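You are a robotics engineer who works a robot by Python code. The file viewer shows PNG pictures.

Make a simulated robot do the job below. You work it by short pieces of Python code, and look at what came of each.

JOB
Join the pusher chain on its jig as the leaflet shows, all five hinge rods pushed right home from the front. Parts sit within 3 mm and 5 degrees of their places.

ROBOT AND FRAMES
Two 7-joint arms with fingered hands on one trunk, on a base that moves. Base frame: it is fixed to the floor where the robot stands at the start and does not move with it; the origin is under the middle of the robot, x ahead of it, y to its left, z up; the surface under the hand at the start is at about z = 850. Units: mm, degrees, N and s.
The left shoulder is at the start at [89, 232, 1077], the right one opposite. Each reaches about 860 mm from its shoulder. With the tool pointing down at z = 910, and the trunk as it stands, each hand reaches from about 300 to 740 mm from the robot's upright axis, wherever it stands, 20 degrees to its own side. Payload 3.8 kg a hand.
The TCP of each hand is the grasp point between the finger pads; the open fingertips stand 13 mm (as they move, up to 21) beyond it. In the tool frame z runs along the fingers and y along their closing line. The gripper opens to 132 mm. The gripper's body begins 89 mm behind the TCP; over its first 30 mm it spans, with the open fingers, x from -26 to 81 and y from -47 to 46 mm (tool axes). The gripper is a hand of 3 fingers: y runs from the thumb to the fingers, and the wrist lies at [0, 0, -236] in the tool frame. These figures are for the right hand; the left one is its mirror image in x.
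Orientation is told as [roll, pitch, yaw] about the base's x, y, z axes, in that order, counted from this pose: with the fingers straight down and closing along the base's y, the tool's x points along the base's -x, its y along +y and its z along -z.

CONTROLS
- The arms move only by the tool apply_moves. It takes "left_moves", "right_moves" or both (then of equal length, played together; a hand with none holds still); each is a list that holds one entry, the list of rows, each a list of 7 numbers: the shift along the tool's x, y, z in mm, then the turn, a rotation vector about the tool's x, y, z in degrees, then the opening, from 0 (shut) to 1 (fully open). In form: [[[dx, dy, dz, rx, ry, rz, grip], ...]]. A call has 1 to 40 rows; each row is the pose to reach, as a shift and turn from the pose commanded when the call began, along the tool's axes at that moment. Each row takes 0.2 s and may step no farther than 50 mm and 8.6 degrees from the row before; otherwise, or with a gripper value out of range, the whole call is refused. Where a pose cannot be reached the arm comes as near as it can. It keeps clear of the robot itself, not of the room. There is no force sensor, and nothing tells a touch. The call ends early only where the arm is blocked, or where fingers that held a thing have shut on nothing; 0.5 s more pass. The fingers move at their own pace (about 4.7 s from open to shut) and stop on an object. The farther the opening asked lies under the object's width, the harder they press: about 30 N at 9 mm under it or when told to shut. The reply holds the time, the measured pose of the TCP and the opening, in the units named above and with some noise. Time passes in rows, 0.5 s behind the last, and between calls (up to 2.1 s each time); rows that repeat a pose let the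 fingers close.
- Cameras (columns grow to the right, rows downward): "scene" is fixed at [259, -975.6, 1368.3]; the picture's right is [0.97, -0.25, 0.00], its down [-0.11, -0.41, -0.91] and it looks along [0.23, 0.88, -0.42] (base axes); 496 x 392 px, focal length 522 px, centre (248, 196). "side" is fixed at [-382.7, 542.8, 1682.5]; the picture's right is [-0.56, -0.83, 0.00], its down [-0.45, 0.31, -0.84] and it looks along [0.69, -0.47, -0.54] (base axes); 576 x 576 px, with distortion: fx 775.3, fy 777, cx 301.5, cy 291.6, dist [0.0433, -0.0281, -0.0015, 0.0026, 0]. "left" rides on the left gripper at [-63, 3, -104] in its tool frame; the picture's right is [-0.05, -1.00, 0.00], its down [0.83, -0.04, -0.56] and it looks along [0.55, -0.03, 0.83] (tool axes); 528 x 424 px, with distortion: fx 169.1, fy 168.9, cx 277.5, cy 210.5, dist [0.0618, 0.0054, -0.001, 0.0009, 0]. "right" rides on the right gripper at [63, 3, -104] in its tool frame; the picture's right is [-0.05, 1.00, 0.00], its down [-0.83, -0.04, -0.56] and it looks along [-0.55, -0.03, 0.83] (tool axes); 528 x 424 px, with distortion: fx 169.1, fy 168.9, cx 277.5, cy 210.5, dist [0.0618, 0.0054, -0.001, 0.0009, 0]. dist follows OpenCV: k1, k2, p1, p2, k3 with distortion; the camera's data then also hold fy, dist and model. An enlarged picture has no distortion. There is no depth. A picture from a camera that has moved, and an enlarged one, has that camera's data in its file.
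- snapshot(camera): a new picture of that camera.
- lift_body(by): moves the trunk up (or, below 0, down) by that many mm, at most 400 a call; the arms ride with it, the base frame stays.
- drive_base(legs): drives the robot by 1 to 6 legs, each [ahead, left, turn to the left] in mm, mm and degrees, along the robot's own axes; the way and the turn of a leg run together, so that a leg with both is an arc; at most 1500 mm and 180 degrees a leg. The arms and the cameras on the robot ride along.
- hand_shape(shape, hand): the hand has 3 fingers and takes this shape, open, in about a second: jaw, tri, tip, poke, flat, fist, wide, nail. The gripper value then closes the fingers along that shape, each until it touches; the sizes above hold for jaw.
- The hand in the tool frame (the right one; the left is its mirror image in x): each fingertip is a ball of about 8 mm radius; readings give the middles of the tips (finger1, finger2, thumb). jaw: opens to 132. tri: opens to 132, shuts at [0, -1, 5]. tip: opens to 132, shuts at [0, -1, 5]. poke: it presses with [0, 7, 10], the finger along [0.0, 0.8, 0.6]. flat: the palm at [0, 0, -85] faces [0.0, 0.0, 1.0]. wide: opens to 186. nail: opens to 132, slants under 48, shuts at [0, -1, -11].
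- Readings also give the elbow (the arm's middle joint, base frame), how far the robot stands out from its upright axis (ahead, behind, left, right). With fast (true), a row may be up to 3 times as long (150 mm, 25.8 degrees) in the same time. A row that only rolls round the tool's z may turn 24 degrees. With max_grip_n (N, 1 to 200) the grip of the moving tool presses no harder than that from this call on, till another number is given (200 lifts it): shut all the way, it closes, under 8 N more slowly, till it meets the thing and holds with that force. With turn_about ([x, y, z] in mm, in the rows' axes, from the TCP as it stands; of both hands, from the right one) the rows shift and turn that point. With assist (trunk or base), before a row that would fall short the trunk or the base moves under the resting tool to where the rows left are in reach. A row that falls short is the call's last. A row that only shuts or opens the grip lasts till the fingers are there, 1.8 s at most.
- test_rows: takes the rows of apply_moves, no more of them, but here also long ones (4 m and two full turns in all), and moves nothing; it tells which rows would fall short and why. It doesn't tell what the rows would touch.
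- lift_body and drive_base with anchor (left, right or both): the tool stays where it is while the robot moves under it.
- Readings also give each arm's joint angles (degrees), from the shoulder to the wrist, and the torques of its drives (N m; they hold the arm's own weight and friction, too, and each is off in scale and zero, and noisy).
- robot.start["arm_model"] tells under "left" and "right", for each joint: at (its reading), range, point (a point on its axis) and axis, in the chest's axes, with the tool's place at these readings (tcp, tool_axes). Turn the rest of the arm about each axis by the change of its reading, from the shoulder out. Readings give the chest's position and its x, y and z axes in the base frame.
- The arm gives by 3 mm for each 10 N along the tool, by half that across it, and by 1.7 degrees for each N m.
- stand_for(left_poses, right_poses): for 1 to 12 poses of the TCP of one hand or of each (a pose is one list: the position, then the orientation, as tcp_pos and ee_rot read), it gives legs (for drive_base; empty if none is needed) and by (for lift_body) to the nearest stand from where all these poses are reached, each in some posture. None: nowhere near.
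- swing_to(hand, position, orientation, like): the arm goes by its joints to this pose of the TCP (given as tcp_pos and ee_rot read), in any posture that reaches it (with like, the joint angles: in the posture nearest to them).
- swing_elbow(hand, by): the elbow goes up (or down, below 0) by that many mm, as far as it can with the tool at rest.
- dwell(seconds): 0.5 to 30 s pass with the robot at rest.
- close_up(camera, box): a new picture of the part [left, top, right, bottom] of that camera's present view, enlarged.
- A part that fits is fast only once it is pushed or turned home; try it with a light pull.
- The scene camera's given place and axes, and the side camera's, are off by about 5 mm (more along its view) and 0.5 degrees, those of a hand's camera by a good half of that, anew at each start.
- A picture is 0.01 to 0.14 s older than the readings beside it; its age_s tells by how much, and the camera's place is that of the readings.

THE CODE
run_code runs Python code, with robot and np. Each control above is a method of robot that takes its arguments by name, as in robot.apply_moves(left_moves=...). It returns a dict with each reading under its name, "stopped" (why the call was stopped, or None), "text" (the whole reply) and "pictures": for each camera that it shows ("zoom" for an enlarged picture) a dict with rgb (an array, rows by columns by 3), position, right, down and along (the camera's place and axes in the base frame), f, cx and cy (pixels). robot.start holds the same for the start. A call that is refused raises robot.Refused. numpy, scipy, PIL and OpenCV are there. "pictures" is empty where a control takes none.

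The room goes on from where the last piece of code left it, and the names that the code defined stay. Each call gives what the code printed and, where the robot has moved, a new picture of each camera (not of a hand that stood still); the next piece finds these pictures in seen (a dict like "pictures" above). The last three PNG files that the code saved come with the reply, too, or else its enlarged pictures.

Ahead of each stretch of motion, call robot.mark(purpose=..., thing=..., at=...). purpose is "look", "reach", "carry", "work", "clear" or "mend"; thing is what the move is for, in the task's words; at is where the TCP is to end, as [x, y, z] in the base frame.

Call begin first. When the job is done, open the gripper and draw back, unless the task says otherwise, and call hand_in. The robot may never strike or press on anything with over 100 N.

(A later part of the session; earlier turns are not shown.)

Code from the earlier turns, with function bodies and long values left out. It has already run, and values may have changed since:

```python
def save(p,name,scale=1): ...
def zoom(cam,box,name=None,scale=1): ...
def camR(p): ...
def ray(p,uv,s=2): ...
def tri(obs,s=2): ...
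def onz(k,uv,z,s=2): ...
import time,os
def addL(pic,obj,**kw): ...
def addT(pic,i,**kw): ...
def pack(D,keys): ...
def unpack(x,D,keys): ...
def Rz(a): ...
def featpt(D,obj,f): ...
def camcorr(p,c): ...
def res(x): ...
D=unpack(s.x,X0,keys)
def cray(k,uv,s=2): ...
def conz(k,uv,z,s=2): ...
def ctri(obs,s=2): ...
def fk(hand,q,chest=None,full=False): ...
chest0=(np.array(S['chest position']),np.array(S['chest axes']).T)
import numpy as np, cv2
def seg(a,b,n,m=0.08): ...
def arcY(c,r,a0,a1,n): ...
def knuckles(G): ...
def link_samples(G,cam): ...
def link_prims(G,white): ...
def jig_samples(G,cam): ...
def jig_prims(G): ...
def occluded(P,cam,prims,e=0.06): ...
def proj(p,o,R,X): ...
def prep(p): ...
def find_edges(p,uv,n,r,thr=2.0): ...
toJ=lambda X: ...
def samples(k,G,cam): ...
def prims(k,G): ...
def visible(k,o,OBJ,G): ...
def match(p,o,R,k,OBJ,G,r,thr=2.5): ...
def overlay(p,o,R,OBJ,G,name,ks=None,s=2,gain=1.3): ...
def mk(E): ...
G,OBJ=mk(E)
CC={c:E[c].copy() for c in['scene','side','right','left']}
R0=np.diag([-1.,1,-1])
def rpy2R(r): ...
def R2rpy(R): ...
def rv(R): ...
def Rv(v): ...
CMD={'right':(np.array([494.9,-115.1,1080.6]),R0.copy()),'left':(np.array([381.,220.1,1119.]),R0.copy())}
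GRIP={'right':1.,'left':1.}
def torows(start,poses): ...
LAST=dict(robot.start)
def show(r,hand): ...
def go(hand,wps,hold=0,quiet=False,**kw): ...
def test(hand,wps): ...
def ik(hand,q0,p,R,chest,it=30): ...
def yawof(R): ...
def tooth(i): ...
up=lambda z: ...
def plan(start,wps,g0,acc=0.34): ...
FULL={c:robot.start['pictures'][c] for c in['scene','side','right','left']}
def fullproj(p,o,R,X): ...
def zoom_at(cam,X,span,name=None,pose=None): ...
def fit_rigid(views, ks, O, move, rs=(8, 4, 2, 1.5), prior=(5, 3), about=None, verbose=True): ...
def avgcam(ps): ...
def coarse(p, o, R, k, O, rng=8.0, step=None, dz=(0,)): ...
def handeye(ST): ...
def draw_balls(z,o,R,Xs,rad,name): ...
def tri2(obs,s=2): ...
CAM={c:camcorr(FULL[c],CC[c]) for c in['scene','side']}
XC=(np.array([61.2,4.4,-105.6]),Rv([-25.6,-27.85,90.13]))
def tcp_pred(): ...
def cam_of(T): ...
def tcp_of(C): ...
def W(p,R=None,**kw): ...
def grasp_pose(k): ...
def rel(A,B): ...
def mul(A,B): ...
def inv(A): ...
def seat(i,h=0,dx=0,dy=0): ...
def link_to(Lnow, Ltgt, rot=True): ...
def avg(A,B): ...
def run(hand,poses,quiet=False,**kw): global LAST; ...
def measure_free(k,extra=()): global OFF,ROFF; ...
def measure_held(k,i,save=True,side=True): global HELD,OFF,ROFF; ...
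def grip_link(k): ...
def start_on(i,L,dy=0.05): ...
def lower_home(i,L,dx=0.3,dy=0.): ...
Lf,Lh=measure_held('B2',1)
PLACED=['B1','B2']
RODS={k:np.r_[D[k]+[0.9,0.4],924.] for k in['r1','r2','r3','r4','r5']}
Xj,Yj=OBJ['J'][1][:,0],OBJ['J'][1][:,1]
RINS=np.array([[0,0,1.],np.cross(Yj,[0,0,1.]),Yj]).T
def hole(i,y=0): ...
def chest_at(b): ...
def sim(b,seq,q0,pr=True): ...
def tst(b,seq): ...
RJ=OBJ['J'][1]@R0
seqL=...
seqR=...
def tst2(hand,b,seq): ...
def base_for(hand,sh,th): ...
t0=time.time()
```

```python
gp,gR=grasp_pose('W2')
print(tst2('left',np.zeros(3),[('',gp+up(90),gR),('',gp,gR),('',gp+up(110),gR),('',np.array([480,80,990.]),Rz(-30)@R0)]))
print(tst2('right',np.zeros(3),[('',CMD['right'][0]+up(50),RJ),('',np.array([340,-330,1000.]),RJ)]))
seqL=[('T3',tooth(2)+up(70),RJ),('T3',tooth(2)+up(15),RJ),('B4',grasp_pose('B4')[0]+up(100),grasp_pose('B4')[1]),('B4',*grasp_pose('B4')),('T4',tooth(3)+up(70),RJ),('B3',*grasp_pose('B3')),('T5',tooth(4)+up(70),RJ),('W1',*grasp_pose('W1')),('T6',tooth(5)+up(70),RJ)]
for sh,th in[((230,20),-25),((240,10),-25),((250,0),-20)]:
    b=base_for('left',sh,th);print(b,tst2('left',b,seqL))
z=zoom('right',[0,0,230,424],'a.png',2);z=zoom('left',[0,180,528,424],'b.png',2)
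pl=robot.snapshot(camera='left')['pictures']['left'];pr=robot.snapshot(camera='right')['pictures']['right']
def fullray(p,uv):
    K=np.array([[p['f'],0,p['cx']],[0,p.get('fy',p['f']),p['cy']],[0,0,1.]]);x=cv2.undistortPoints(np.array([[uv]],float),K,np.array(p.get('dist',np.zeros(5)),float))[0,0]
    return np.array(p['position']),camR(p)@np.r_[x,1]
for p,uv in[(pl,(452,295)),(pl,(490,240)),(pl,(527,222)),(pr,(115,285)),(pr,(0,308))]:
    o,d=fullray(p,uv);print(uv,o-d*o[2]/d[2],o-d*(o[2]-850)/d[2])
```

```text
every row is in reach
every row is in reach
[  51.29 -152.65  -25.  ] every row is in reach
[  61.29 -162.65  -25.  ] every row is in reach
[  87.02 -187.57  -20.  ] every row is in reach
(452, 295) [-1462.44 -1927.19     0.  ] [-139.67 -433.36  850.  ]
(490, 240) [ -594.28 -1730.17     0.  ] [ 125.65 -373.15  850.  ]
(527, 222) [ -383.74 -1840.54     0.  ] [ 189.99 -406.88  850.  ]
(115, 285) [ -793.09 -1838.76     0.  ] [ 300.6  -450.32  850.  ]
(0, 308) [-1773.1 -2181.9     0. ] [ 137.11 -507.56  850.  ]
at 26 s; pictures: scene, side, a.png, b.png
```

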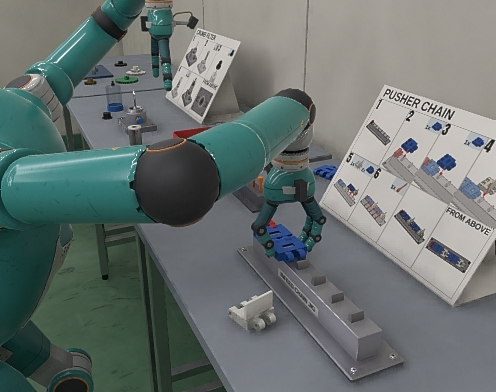

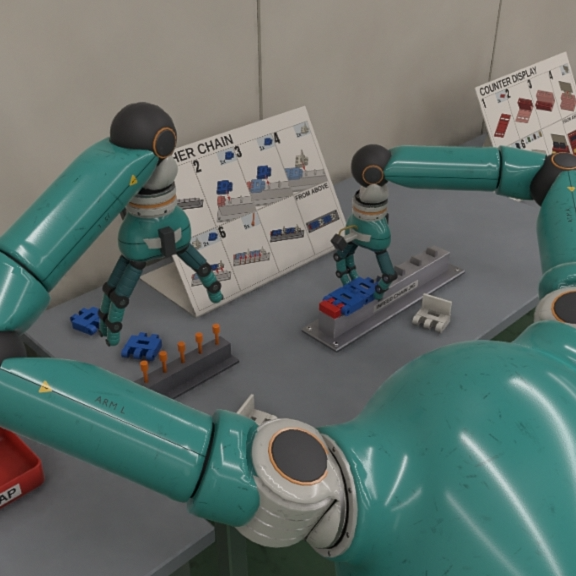

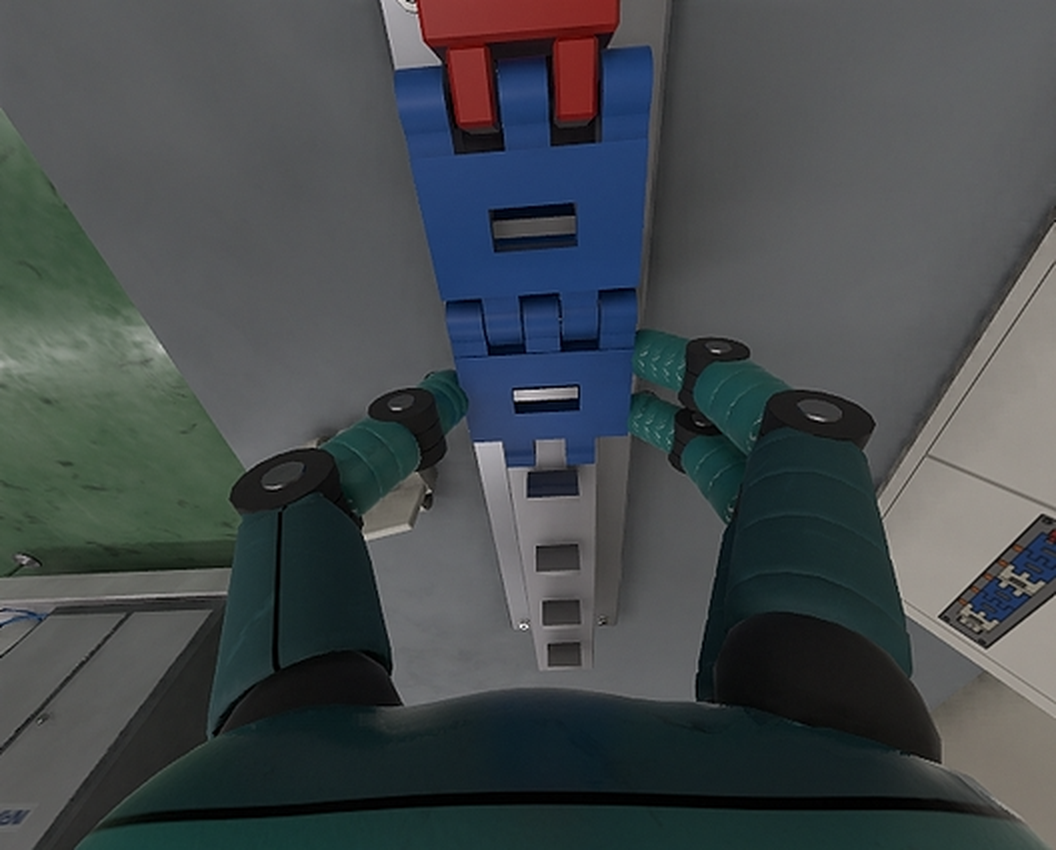

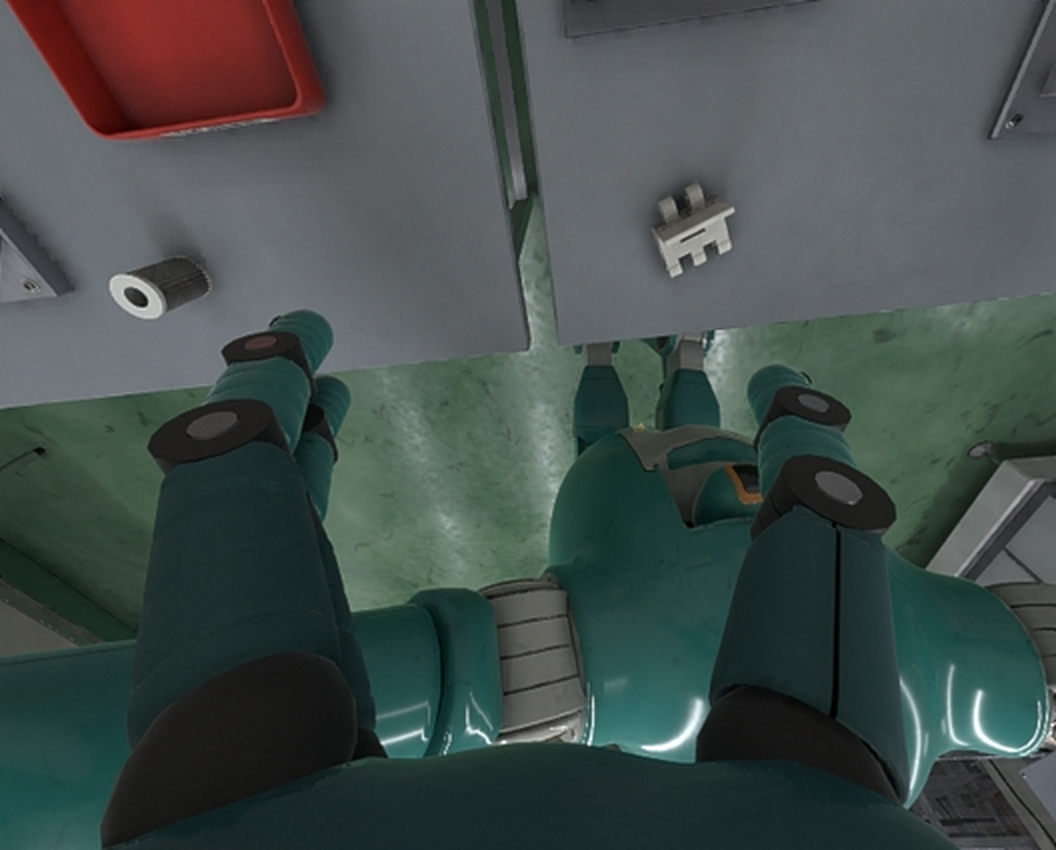

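```python
def run2(pl,pr,**kw):
    global LAST
    n=max(len(pl),len(pr));pl=pl+[pl[-1]]*(n-len(pl));pr=pr+[pr[-1]]*(n-len(pr))
    r=robot.apply_moves(left_moves=[torows(CMD['left'],pl)],right_moves=[torows(CMD['right'],pr)],**kw)
    for h,ps in(('left',pl),('right',pr)): CMD[h]=ps[-1][:2];GRIP[h]=ps[-1][2];show(r,h)
    LAST=r;return r
p0,Rc=CMD['right']
robot.mark(purpose='clear',thing='second blue link',at=[340,-330,1000])
run('right',[(p0,Rc,70/132)],quiet=True)
OFF=np.array([-2.7,0.3,-0.5]);ROFF=np.eye(3)
gp,gR=grasp_pose('W2')
robot.mark(purpose='reach',thing='first white pusher link',at=gp.tolist())
pr_=plan(CMD['right'],[dict(p=p0+up(60),b=30),dict(p=[340,-330,1000.])],GRIP['right'])
pl_=plan(CMD['left'],[W(gp+up(110),gR,b=50,g=72/132),W(gp+up(50),v=20)],GRIP['left'])
r=run2(pl_,pr_)
```

```text
t 29.8 stopped None
 cmd [384.9   98.21 917.34] [ 0.    0.   30.85]
  tcp_pos [383.5, 98.5, 920.1]
  ee_rot [0.1, 0.0, 30.7]
  opening 72.1
  fingertips [[-12.8, 44.6, 5.3], [11.9, 45.1, 4.7], [-0.3, -45.3, 3.9]]
  joint angles [127.1, 64.1, -78.5, 126.3, -72.6, 85.7, 30.4]
  joint torques [11.99, 1.3, 5.98, -1.52, -0.08, -0.12, -0.04]
  elbow [352.7, 395.0, 1171.4]
  chest [43.1, -0.7, 1062.4] base [1.8, 2.4, -0.2]
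t 29.8 stopped None
 cmd [ 340. -330. 1000.] [  0.61   0.15 -80.27]
  tcp_pos [338.7, -329.6, 1001.5]
  ee_rot [0.5, 0.1, -80.3]
  opening 69.3
  fingertips [[11.6, 43.0, 4.4], [-11.4, 42.0, 4.9], [-0.6, -44.3, 3.9]]
  joint angles [125.9, 112.2, -69.7, 131.3, 119.8, -100.0, 41.3]
  joint torques [4.94, -2.0, 4.92, -3.43, 0.02, -0.04, -0.15]
  elbow [132.9, -540.2, 1167.8]
  chest [43.1, -0.7, 1062.4] base [1.8, 2.4, -0.2]
at 30 s; pictures: scene, right, left, side
```

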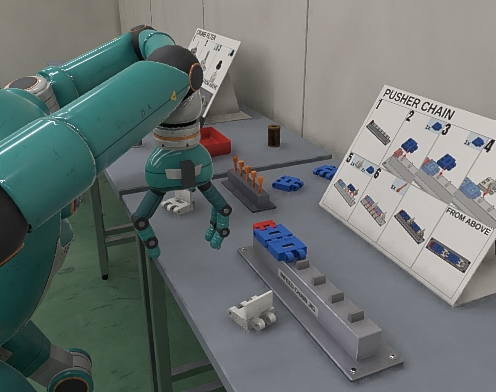

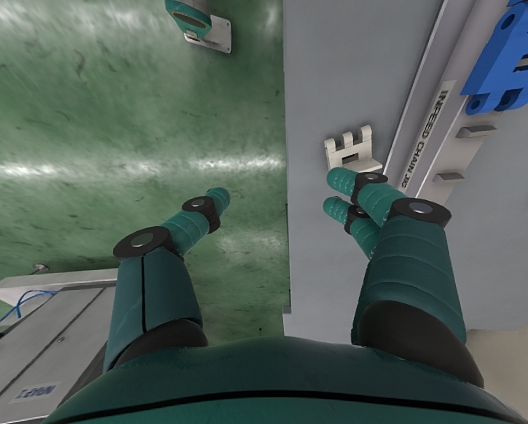

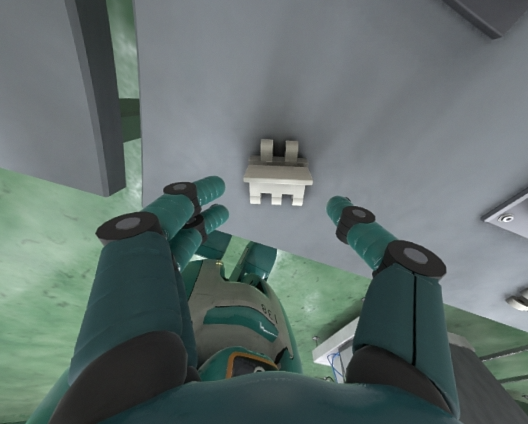

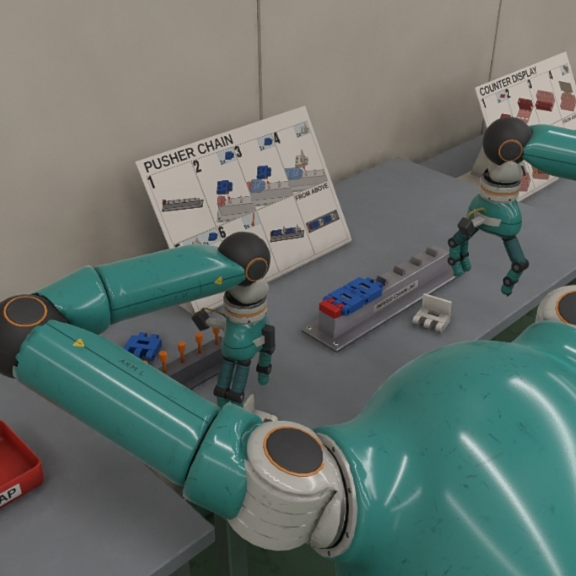

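```python
XCR=XC
Ml=np.array([[-0.05,-1,0],[0.83,-0.04,-0.56],[0.55,-0.03,0.83]]).T;U,_,V=np.linalg.svd(Ml);Ml=U@V
c0=camcorr(FULL['left'],CC['left']);T0=(np.array([381.,220.1,1119.])+[-2.7,.3,0],R0)
print('start est',rel(T0,c0)[0],rv(Ml.T@rel(T0,c0)[1]))
XC=rel(T0,c0)
o,R=cam_of((np.array(LAST['left_tcp_pos'])+[-2.6,.2,0],rpy2R(LAST['left_ee_rot'])))
z1=zoom_at('left',OBJ['W2'][0]+up(15),110,pose=(o,R))
sh=coarse(z1,o,R,'W2',OBJ,rng=6,dz=(-3,0,3));print(sh);o=o-sh
o,R=fit_rigid([(z1,o,R)],['W2'],OBJ,'cam',rs=(7,4,2,1.5),prior=(4,.2),about=OBJ['W2'][0])
z2=zoom_at('left',OBJ['W1'][0]+up(15),130,pose=(o,R))
o,R=fit_rigid([(z1,o,R),(z2,o,R)],['W2','W1'],OBJ,'cam',rs=(7,4,2,1.5),prior=(4,.3),about=OBJ['W2'][0])
print(rel(CMD['left'],(o,R))[0],rv(Ml.T@rel(CMD['left'],(o,R))[1]))
zh=zoom_at('left',CMD['left'][0]-up(5),130,pose=(o,R));overlay(zh,o,R,OBJ,G,'a.png')
zs_=zoom_at('side',CMD['left'][0]-up(5),175,'b.png');
overlay(z2,o,R,OBJ,G,'c.png')
```

```text
start est [ -64.59    2.67 -102.17] [ 0.28  0.04 -0.24]
[-1.57 -0.14  0.56]
 fit cam ['W2'] n 204 med 0.18 dx [-0.17 -0.16 -1.32 -0.09 -0.05 -0.02] sd [0.05 0.03 0.09 0.09 0.11 0.02]
 fit cam ['W2', 'W1'] n 380 med 0.13 dx [-0.04 -0.03 -0.06 -0.08  0.13 -0.03] sd [0.03 0.03 0.08 0.01 0.04 0.01]
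[ -63.02    4.3  -102.82] [ 0.13 -0.07 -0.07]
at 30 s; pictures: a.png, b.png, c.png
```

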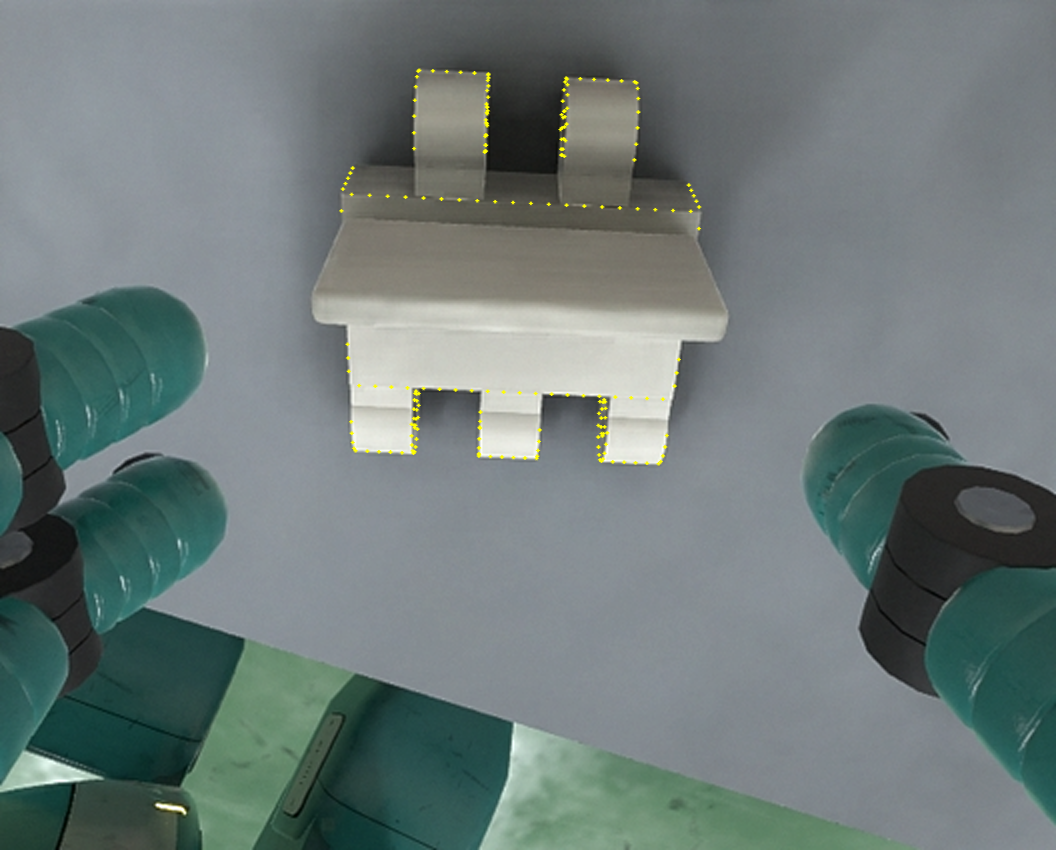

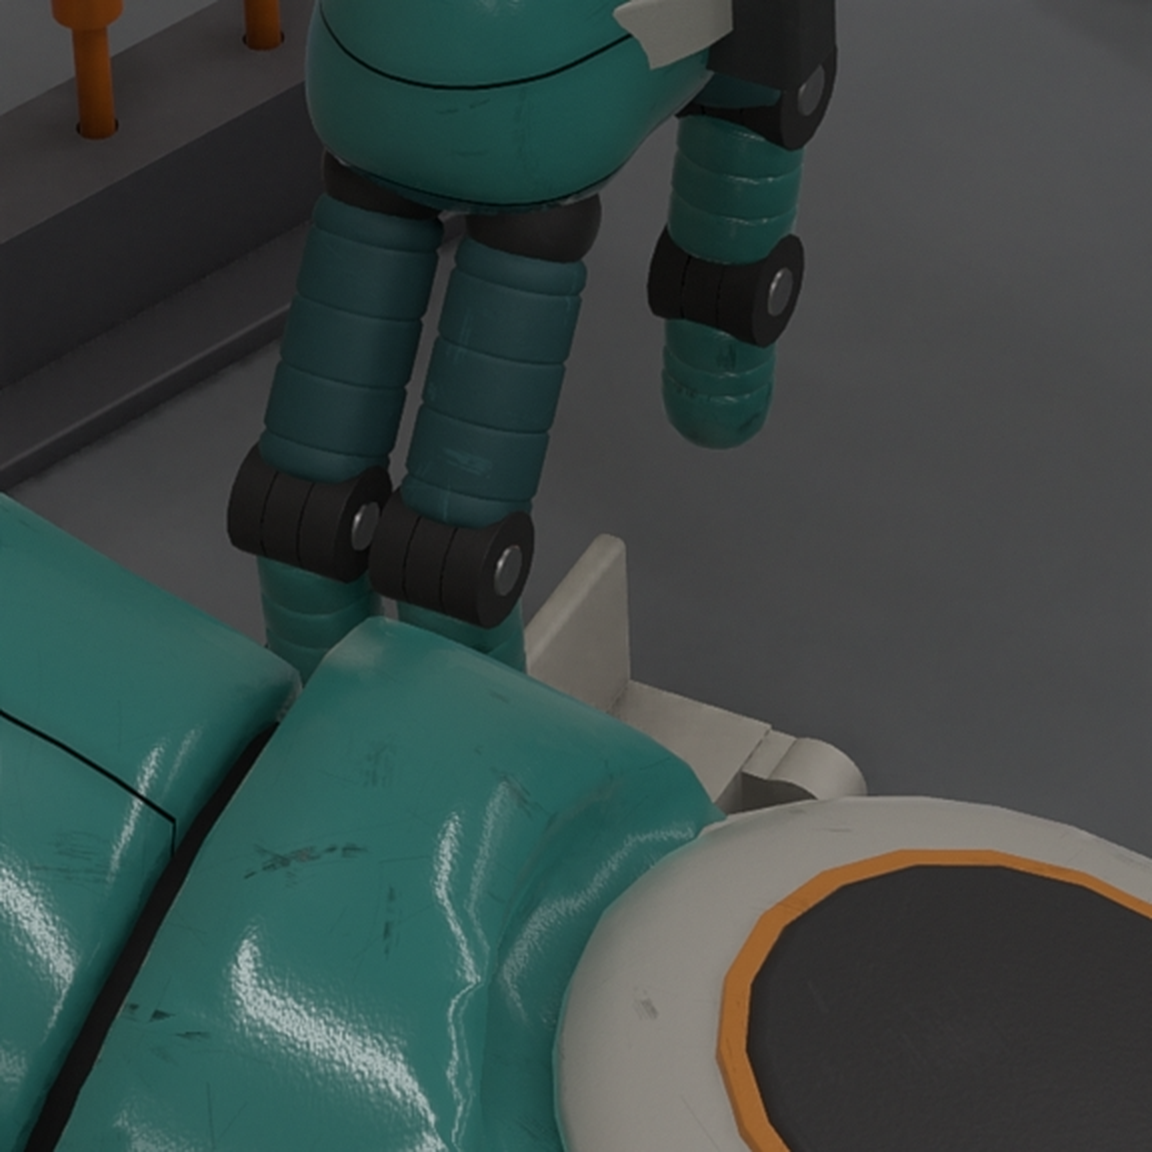

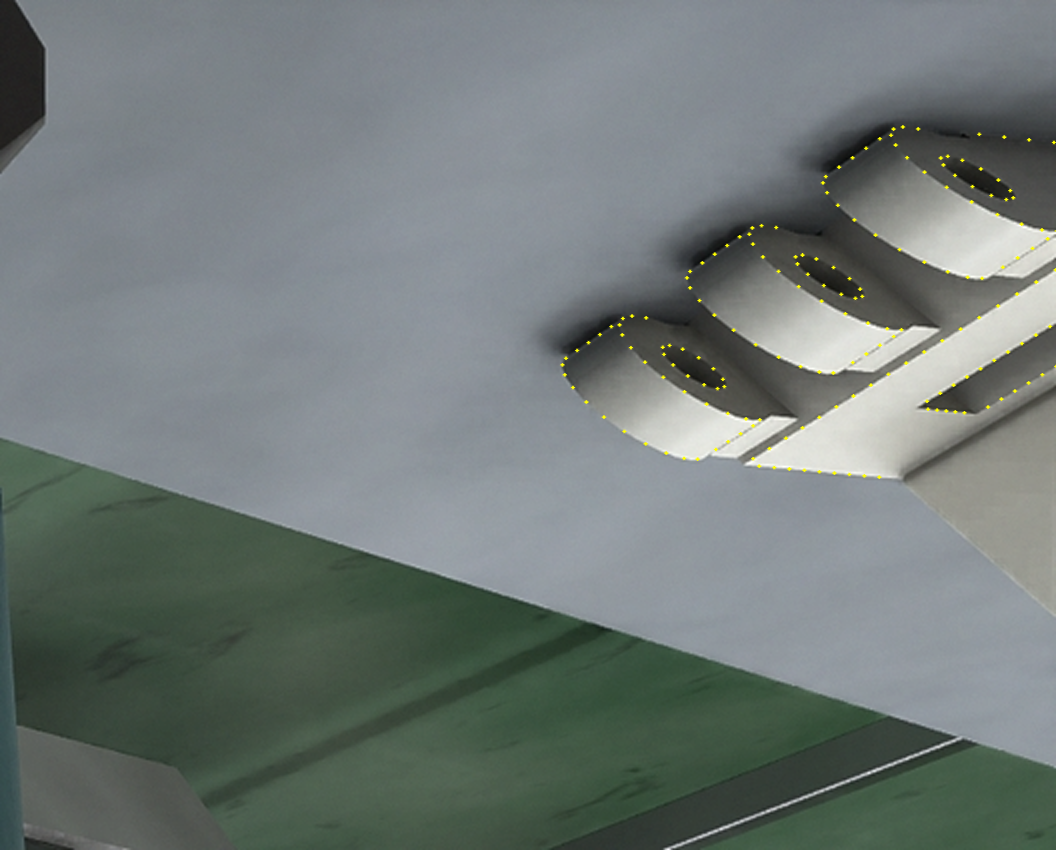

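```python
X,e=tri2([(zh,o,R,(878,477)),(zs_,*CAM['side'],(718,393))]);C=CMD['left']
th=C[1].T@(X-C[0]);print('thumb',th,e)
def hit(p,o,R,uv,pt,n,s=2):
    d=R@np.array([(uv[0]/s-p['cx'])/p['f'],(uv[1]/s-p['cy'])/p['f'],1.]);return o+d*((pt-o)@n)/(d@n)
for uv in[(136,356),(163,517)]: print(C[1].T@(hit(zh,o,R,uv,X-up(.5),up(1))-C[0]))
```

```text
thumb [  1.83 -43.35   1.74] [0.07, 0.07]
[-9.78 45.11  2.24]
[12.71 45.23  2.24]
at 30 s; pictures: none, as the robot has not moved
```

```python
H='left'
XC=(np.array([-64.6,3.2,-100.2]),Ml@Rv([.18,-.03,-.12]));XCL=XC
def tcp_pred(): return CMD[H][0]+OFF,ROFF@CMD[H][1]
def setoff(Tq):
    global OFF,ROFF
    OFF=Tq[0]-CMD[H][0];ROFF=Tq[1]@CMD[H][1].T;print(' OFF',OFF,rv(ROFF),'model-reading',Tq[0]-np.array(LAST[H+'_tcp_pos']))
setoff(tcp_of((o,R)))
def grasp_pose(k): t,R=OBJ[k];return t+R@np.array([0,0.2,16.2]),R@R0
def grip_link(k):
    gp,gR=grasp_pose(k)
    ps=plan(CMD[H],[W(gp,gR,v=12)],GRIP[H]);ps+=[(ps[-1][0],ps[-1][1],0.)]*2
    r=run(H,ps,quiet=True,max_grip_n=15);print('opening',r[H+'_opening'],r[H+'_fingertips'],r[H+'_tcp_pos'],CMD[H][0]);assert 47<r[H+'_opening']<56
OFF[2]-=0.5
grip_link('W2')
Tp=tcp_pred();o,R=cam_of(Tp);O=dict(OBJ)
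z1=zoom_at(H,OBJ['W2'][0]+up(15),120,pose=(o,R))
O['W2']=fit_rigid([(z1,o,R)],['W2'],O,'W2',rs=(12,8,5,3,2,1.5));HELD=rel(Tp,O['W2']);print(HELD[0],rv(R0@HELD[1]))
overlay(z1,o,R,O,G,'a.png')
```

```text
OFF [-2.05  0.16  2.68] [-0.02  0.05 -0.07] model-reading [-0.64 -0.12 -0.08]
opening 50.8 [[-12.1, 33.4, 5.0], [12.3, 33.0, 4.4], [-0.2, -34.9, 3.3]] [384.2, 98.8, 865.2] [384.5   97.92 864.46]
 fit W2 ['W2'] n 157 med 0.17 dx [-0.87  0.16  0.76 -0.08  0.05  0.02] sd [0.05 0.04 0.07 0.1  0.1  0.03]
[ 0.67  0.39 15.44] [-0.04  0.08  0.02]
at 33 s; pictures: scene, left, side, a.png
```

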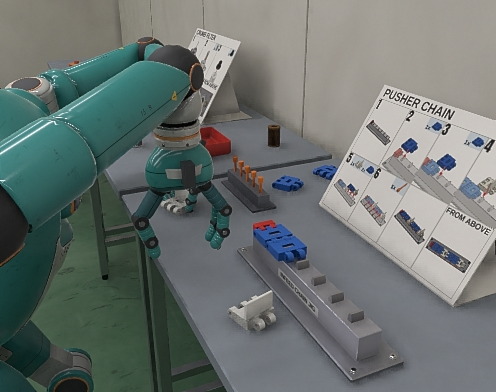

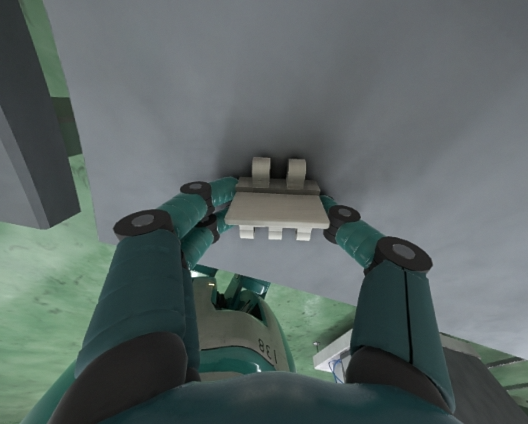

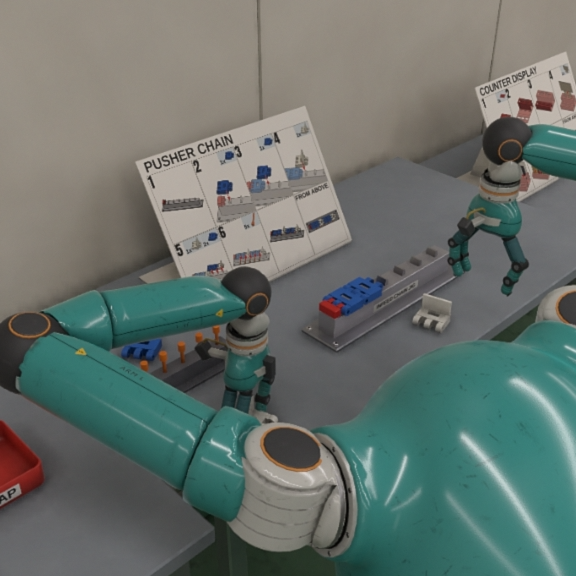

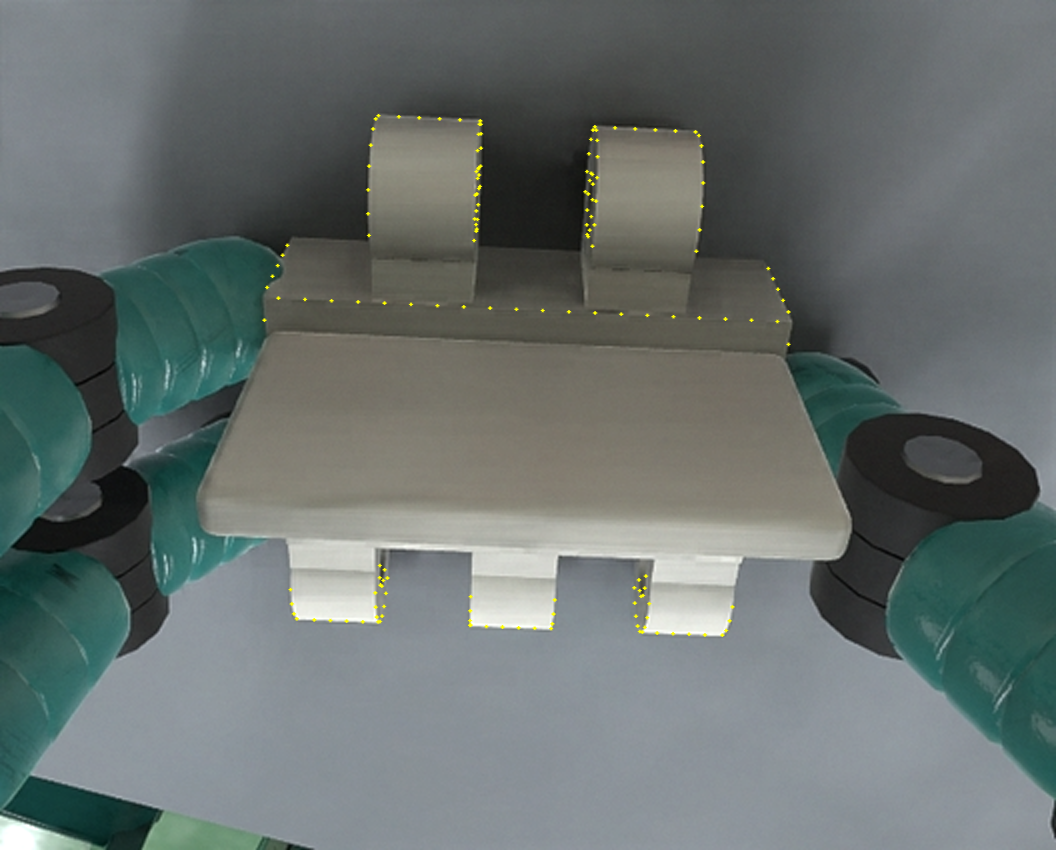

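```python
robot.mark(purpose='carry',thing='first white pusher link',at=mul(seat(2),inv(HELD))[0].tolist())
p0=CMD[H][0]
r=go(H,[dict(p=p0+up(40),b=20),dict(p=[455,90,970.],R=Rz(-40)@R0)])
def drive(leg):
    global LAST
    b0=np.array(LAST['robot x, y, heading'],float);r=robot.drive_base(legs=[leg]);b1=np.array(r['robot x, y, heading'],float)
    B0=(np.r_[b0[:2],0],Rz(b0[2]));B1=(np.r_[b1[:2],0],Rz(b1[2]))
    for h in CMD: CMD[h]=mul(B1,rel(B0,CMD[h]));show(r,h)
    LAST=r;return r
assert r['stopped'] is None and r['left_opening']>47
r=drive([91.5,-143,-25])
```

```text
t 35.8 stopped None
 cmd [455.  90. 970.] [  0.   0. -40.]
  tcp_pos [454.1, 89.3, 970.0]
  ee_rot [-0.2, -0.1, -39.9]
  opening 50.8
  fingertips [[-12.1, 33.4, 5.0], [12.3, 33.0, 4.4], [-0.2, -34.9, 3.3]]
  joint angles [125.8, 59.3, -70.7, 108.0, -71.6, 96.5, -51.2]
  joint torques [14.32, 1.62, 6.04, -1.64, -0.12, -0.08, -0.08]
  elbow [371.4, 372.5, 1163.7]
  chest [44.2, 0.3, 1062.7] base [1.8, 2.4, -0.2]
t 38.0 stopped None
 cmd [ 234.66 -598.82 1000.  ] [   0.61    0.15 -104.27]
  tcp_pos [230.8, -597.7, 1000.8]
  ee_rot [0.6, 0.1, -104.8]
  opening 69.3
  fingertips [[11.6, 43.0, 4.4], [-11.4, 42.0, 4.9], [-0.6, -44.3, 3.9]]
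  joint angles [125.9, 112.0, -69.6, 131.1, 119.9, -100.2, 41.3]
  joint torques [5.63, -2.03, 5.09, -3.19, 0.04, 0.02, -0.2]
  elbow [-41.1, -702.3, 1164.2]
  chest [98.7, -175.9, 1063.1] base [60.9, -157.6, -24.2]
t 38.0 stopped None
 cmd [ 510.55 -261.91  970.  ] [  0.   0. -64.]
  tcp_pos [509.8, -262.7, 970.1]
  ee_rot [0.0, 0.0, -64.2]
  opening 50.8
  fingertips [[-12.1, 33.4, 5.0], [12.3, 33.0, 4.4], [-0.2, -34.9, 3.3]]
  joint angles [125.8, 59.4, -70.8, 108.0, -71.7, 96.5, -51.2]
  joint torques [13.59, 2.4, 6.22, -2.11, 0.0, -0.08, -0.12]
  elbow [550.7, 31.0, 1162.9]
  chest [98.7, -175.9, 1063.1] base [60.9, -157.6, -24.2]
at 38 s; pictures: scene, right, left, side
```

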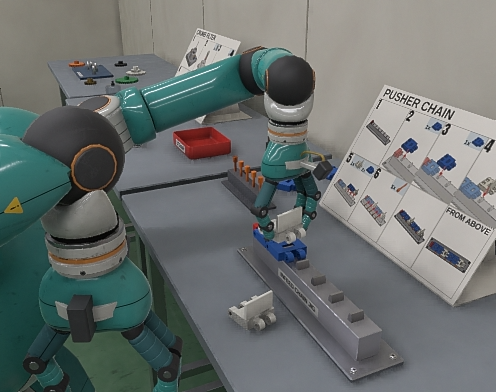

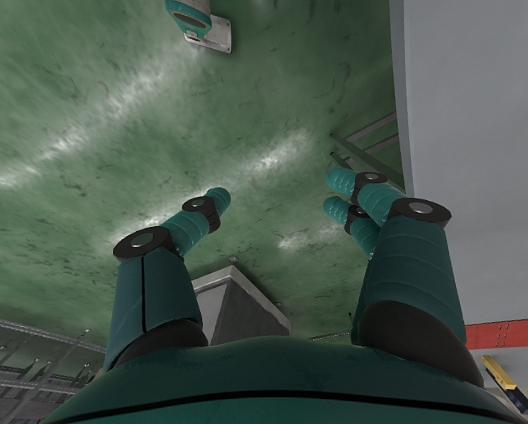

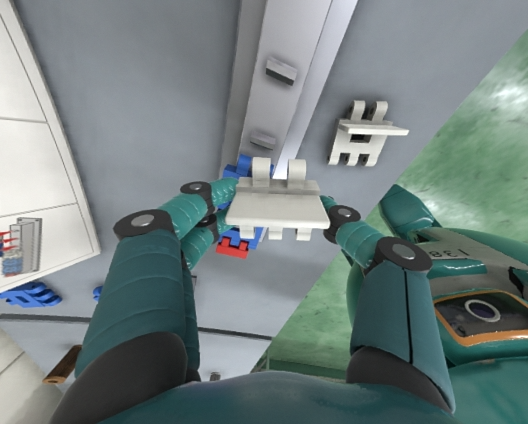

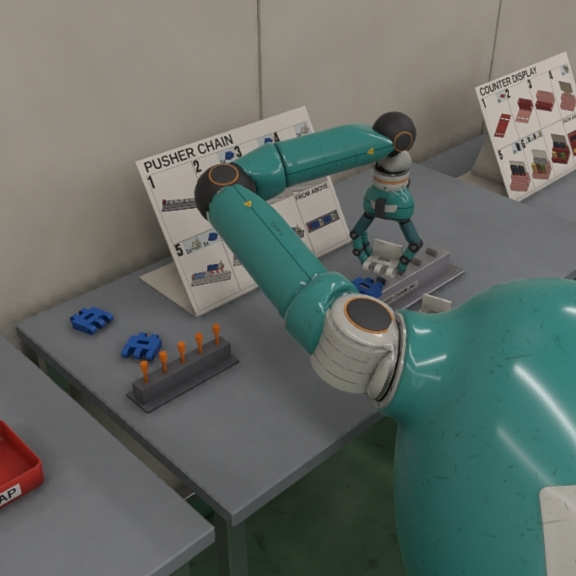

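```python
def measure_held(k,i,save=True,side=True,rng=4):
    global HELD
    Tp=tcp_pred();o,R=cam_of(Tp);O=dict(OBJ);O[k]=mul(Tp,HELD)
    z1=zoom_at(H,O[k][0]+up(8),100,pose=(o,R))
    O[k]=fit_rigid([(z1,o,R)],[k],O,k,rs=(12,8,5,3,2,1.5));HELD=rel(Tp,O[k]);print(' held',HELD[0],rv(R0@HELD[1]))
    z2=zoom_at('scene',O[k][0],150);z3=zoom_at('side',O[k][0],175)
    sh=coarse(z2,*CAM['scene'],k,O,rng=rng);O[k]=(O[k][0]+sh,O[k][1])
    Rk=O[k][1];V=[(z2,*CAM['scene'])]+([(z3,*CAM['side'])] if side else [])
    O[k]=fit_rigid(V,[k],O,k,rs=(8,6,4,3,2),prior=(3,.3),verbose=False)
    Tq=mul((O[k][0],Rk),inv(HELD));o,R=cam_of(Tq)
    zs=[z1,zoom_at(H,seat(i,12,-70)[0],100,pose=(o,R)),zoom_at(H,seat(i,5,50)[0],90,pose=(o,R))]
    if i<4: zs.append(zoom_at(H,seat(i,5,100)[0],80,pose=(o,R)))
    for it in range(2):
        o,R=fit_rigid([(z,o,R) for z in zs],['J']+PLACED,O,'cam',rs=(8,6,4,2) if it==0 else (2,1.5),prior=(1,.3),about=O[k][0],verbose=it==1)
        O[k]=mul(tcp_of((o,R)),HELD)
    d=rel(seat(i),O[k]);print('HAND: link rel seat',d[0],rv(d[1]))
    Lf=fit_rigid(V,[k],O,k,rs=(3,2,1.5),prior=(3,.3))
    d=rel(seat(i),Lf);print('FIXED: link rel seat',d[0],rv(d[1]))
    setoff(tcp_of((o,R)))
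    zz=zoom_at(H,O[k][0],190,pose=(o,R));overlay(zz,o,R,O,G,'a.png',s=2 if save else 1,gain=1)
    if save: overlay(z2,*CAM['scene'],O,G,'b.png')
    return Lf,O[k]
CMD[H]=(np.array(LAST['left_tcp_pos']),Rz(-64.3)@R0);OFF=np.array([-1.,0,0]);ROFF=np.eye(3)
Lf,Lh=measure_held('W2',2,rng=7)
```

```text
fit W2 ['W2'] n 161 med 0.15 dx [-0.09  0.03 -0.01  0.14 -0.04  0.01] sd [0.02 0.04 0.05 0.08 0.08 0.02]
 held [ 0.73  0.32 15.44] [0.06 0.19 0.03]
 fit cam ['J', 'B1', 'B2'] n 324 med 0.15 dx [ 0.    0.    0.01 -0.    0.    0.  ] sd [0.06 0.04 0.05 0.04 0.07 0.01]
HAND: link rel seat [-25.82 -22.33  55.63] [-0.18  0.07 15.95]
 fit W2 ['W2'] n 289 med 0.13 dx [-0.01  0.17 -0.38  0.09 -0.07  0.19] sd [0.02 0.05 0.02 0.08 0.05 0.06]
FIXED: link rel seat [-25.99 -22.31  55.25] [-0.08  0.13 16.14]
 OFF [-1.94 -0.7   1.52] [-0.18  0.16  0.16] model-reading [-1.94 -0.7   1.52]
at 38 s; pictures: a.png, b.png
```

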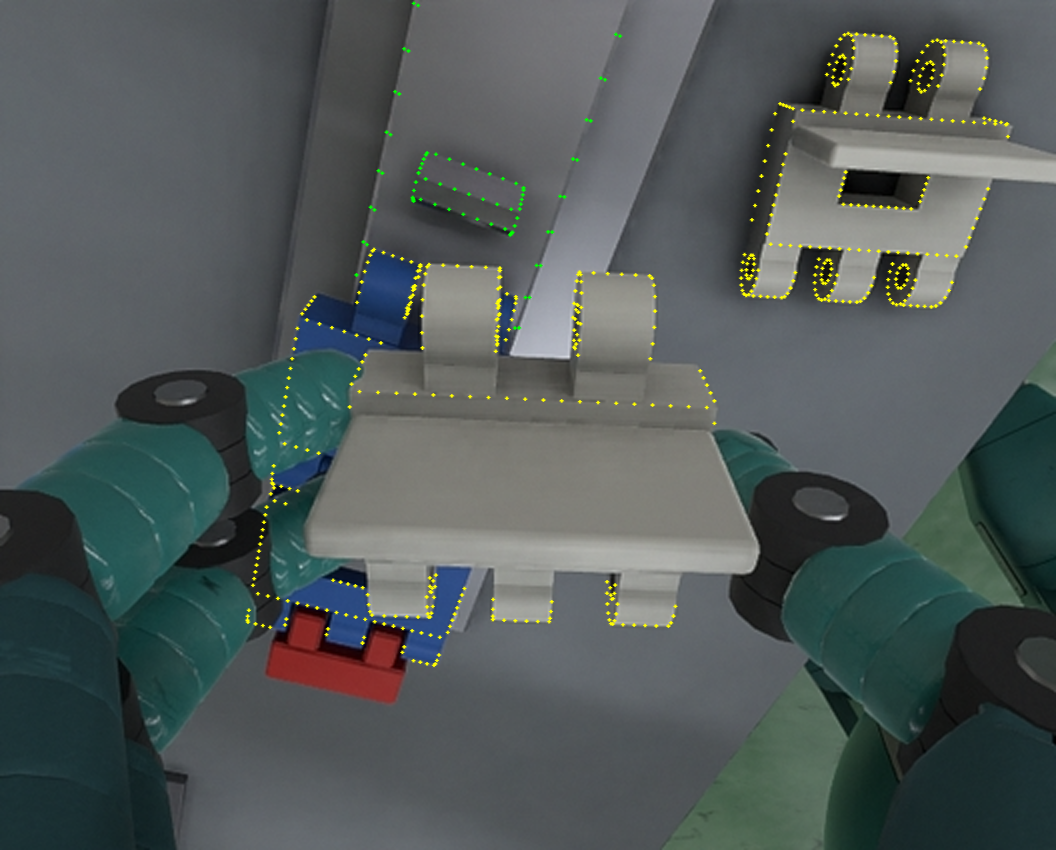

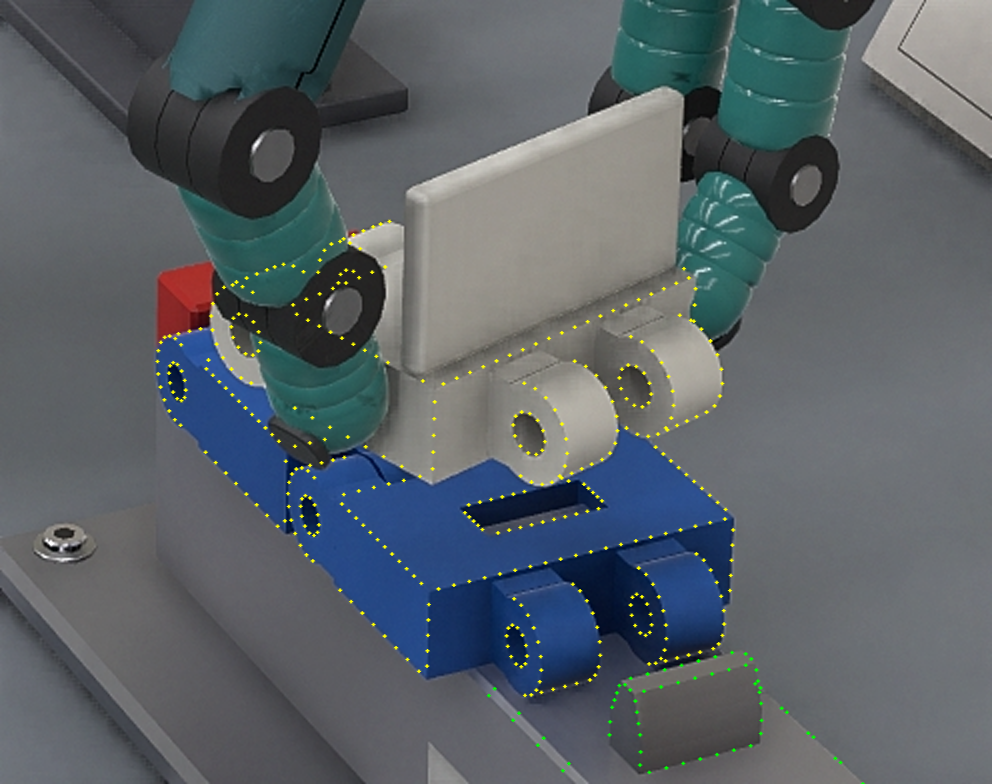

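```python
def link_to(Lnow,Ltgt,rot=True):
    Rd=Ltgt[1]@Lnow[1].T if rot else np.eye(3)
    Tn=mul(Lnow,inv(HELD));pn=Ltgt[0]+Rd@(Tn[0]-Lnow[0])
    return CMD[H][0]+pn-Tn[0],Rd@CMD[H][1]
def start_on(i,L,dy=0.1,rot=False):
    p1,R1=link_to(L,seat(i,15.5,0.4,dy),rot);p2,_=link_to(L,seat(i,11,0.4,dy),rot)
    return go(H,[dict(p=p1,R=R1,v=2.5),dict(p=p2,v=1.8)],quiet=True)
def lower_home(i,L,dx=0.2,dy=0.1):
    p1,_=link_to(L,seat(i,7,dx,dy),False);p2,_=link_to(L,seat(i,-1.,dx,dy),False)
    return go(H,[dict(p=p1,v=3),dict(p=p2,v=3)])
p,Rr=link_to(avg(Lf,Lh),seat(2,19,.3,.1))
r=go(H,[dict(p=p+up(14),R=Rr,b=12,v=20),dict(p=p,v=8)],quiet=True)
Lf,Lh=measure_held('W2',2,False)
```

```text
fit W2 ['W2'] n 162 med 0.14 dx [ 0.01 -0.04  0.01 -0.03 -0.06  0.02] sd [0.02 0.04 0.06 0.07 0.08 0.02]
 held [ 0.69  0.32 15.44] [0.11 0.15 0.05]
 fit cam ['J', 'B1', 'B2'] n 398 med 0.17 dx [-0.   -0.   -0.   -0.    0.01  0.  ] sd [0.01 0.01 0.02 0.02 0.06 0.01]
HAND: link rel seat [-0.28 -0.85 18.62] [-0.09 -0.06 -0.06]
 fit W2 ['W2'] n 283 med 0.13 dx [ 0.09  0.09  0.02 -0.49 -0.1   0.09] sd [0.02 0.05 0.02 0.08 0.06 0.05]
FIXED: link rel seat [-0.36 -0.74 18.64] [-0.07 -0.55  0.02]
 OFF [-2.96 -0.16  0.94] [-0.14  0.29  0.17] model-reading [-2.9  -0.07  0.8 ]
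at 40 s; pictures: scene, left, side, a.png
```

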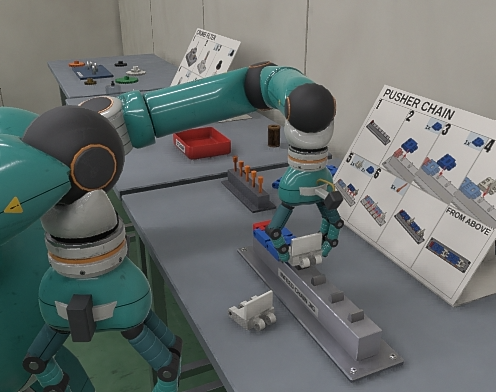

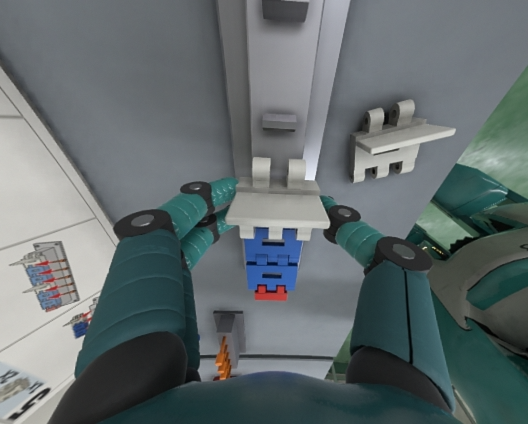

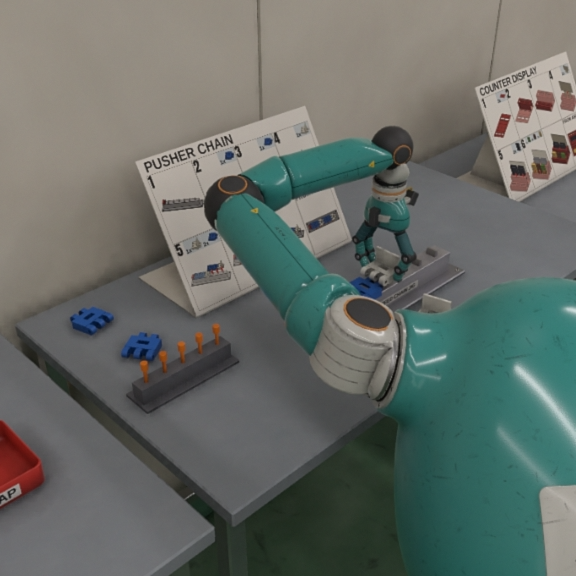

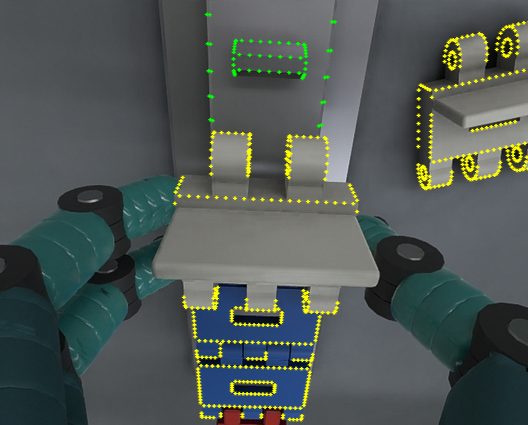

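```python
def set_down(k,i,L,side=True,rot=False):
    global Lf,Lh
    start_on(i,L,rot=rot);Lf,Lh=measure_held(k,i,False,side)
    d=rel(seat(i),Lh)
    if d[0][2]<12 and np.linalg.norm(rv(d[1]))<1.5:
        lower_home(i,Lh);Lf,Lh=measure_held(k,i,True,side)
set_down('W2',2,avg(Lf,Lh))
```

```text
fit W2 ['W2'] n 157 med 0.20 dx [-0.   -0.01  0.04 -0.04  0.05  0.  ] sd [0.02 0.05 0.06 0.08 0.09 0.02]
 held [ 0.68  0.32 15.4 ] [0.06 0.12 0.05]
 fit cam ['J', 'B1', 'B2'] n 421 med 0.20 dx [-0.  0.  0. -0.  0.  0.] sd [0.01 0.01 0.02 0.02 0.06 0.01]
HAND: link rel seat [ 1.53  0.69 10.99] [-0.15 -0.07 -0.01]
 fit W2 ['W2'] n 249 med 0.08 dx [-0.04  0.11 -0.05 -0.05 -0.11  0.05] sd [0.02 0.04 0.02 0.07 0.06 0.04]
FIXED: link rel seat [ 1.42  0.67 10.94] [-0.05 -0.14  0.04]
 OFF [-2.13 -1.13  0.9 ] [-0.13  0.31  0.22] model-reading [-2.37  0.41  1.63]
t 42.3 stopped None
 cmd [ 536.35 -283.96  914.05] [  0.12  -0.11 -80.35]
  tcp_pos [535.6, -284.7, 913.6]
  ee_rot [-0.1, -0.3, -80.2]
  opening 50.8
  fingertips [[-12.1, 33.4, 5.0], [12.3, 33.0, 4.4], [-0.2, -34.9, 3.3]]
  joint angles [119.2, 55.4, -72.2, 103.3, -79.4, 93.3, -70.5]
  joint torques [13.81, 2.14, 6.15, -0.8, -0.04, -0.27, -0.1]
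  elbow [557.5, 12.7, 1128.6]
  chest [98.5, -175.8, 1063.2] base [60.9, -157.8, -24.2]
 fit W2 ['W2'] n 118 med 0.22 dx [-0.03  0.07  0.25  0.22 -0.05 -0.01] sd [0.03 0.05 0.07 0.07 0.1  0.04]
 held [ 0.76  0.3  15.15] [0.15 0.33 0.04]
 fit cam ['J', 'B1', 'B2'] n 441 med 0.23 dx [ 0.   -0.    0.    0.   -0.01 -0.  ] sd [0.01 0.02 0.03 0.02 0.05 0.01]
HAND: link rel seat [ 0.34 -0.    0.26] [-0.04  0.07 -0.02]
 fit W2 ['W2'] n 199 med 0.12 dx [-0.05 -0.09 -0.15  0.09  0.03 -0.13] sd [0.03 0.07 0.02 0.1  0.07 0.07]
FIXED: link rel seat [ 0.42 -0.07  0.12] [-0.06  0.17 -0.14]
 OFF [-2.18 -1.34  1.91] [-0.19  0.28  0.23] model-reading [-1.43 -0.59  2.36]
at 42 s; pictures: scene, left, side, a.png, b.png
```

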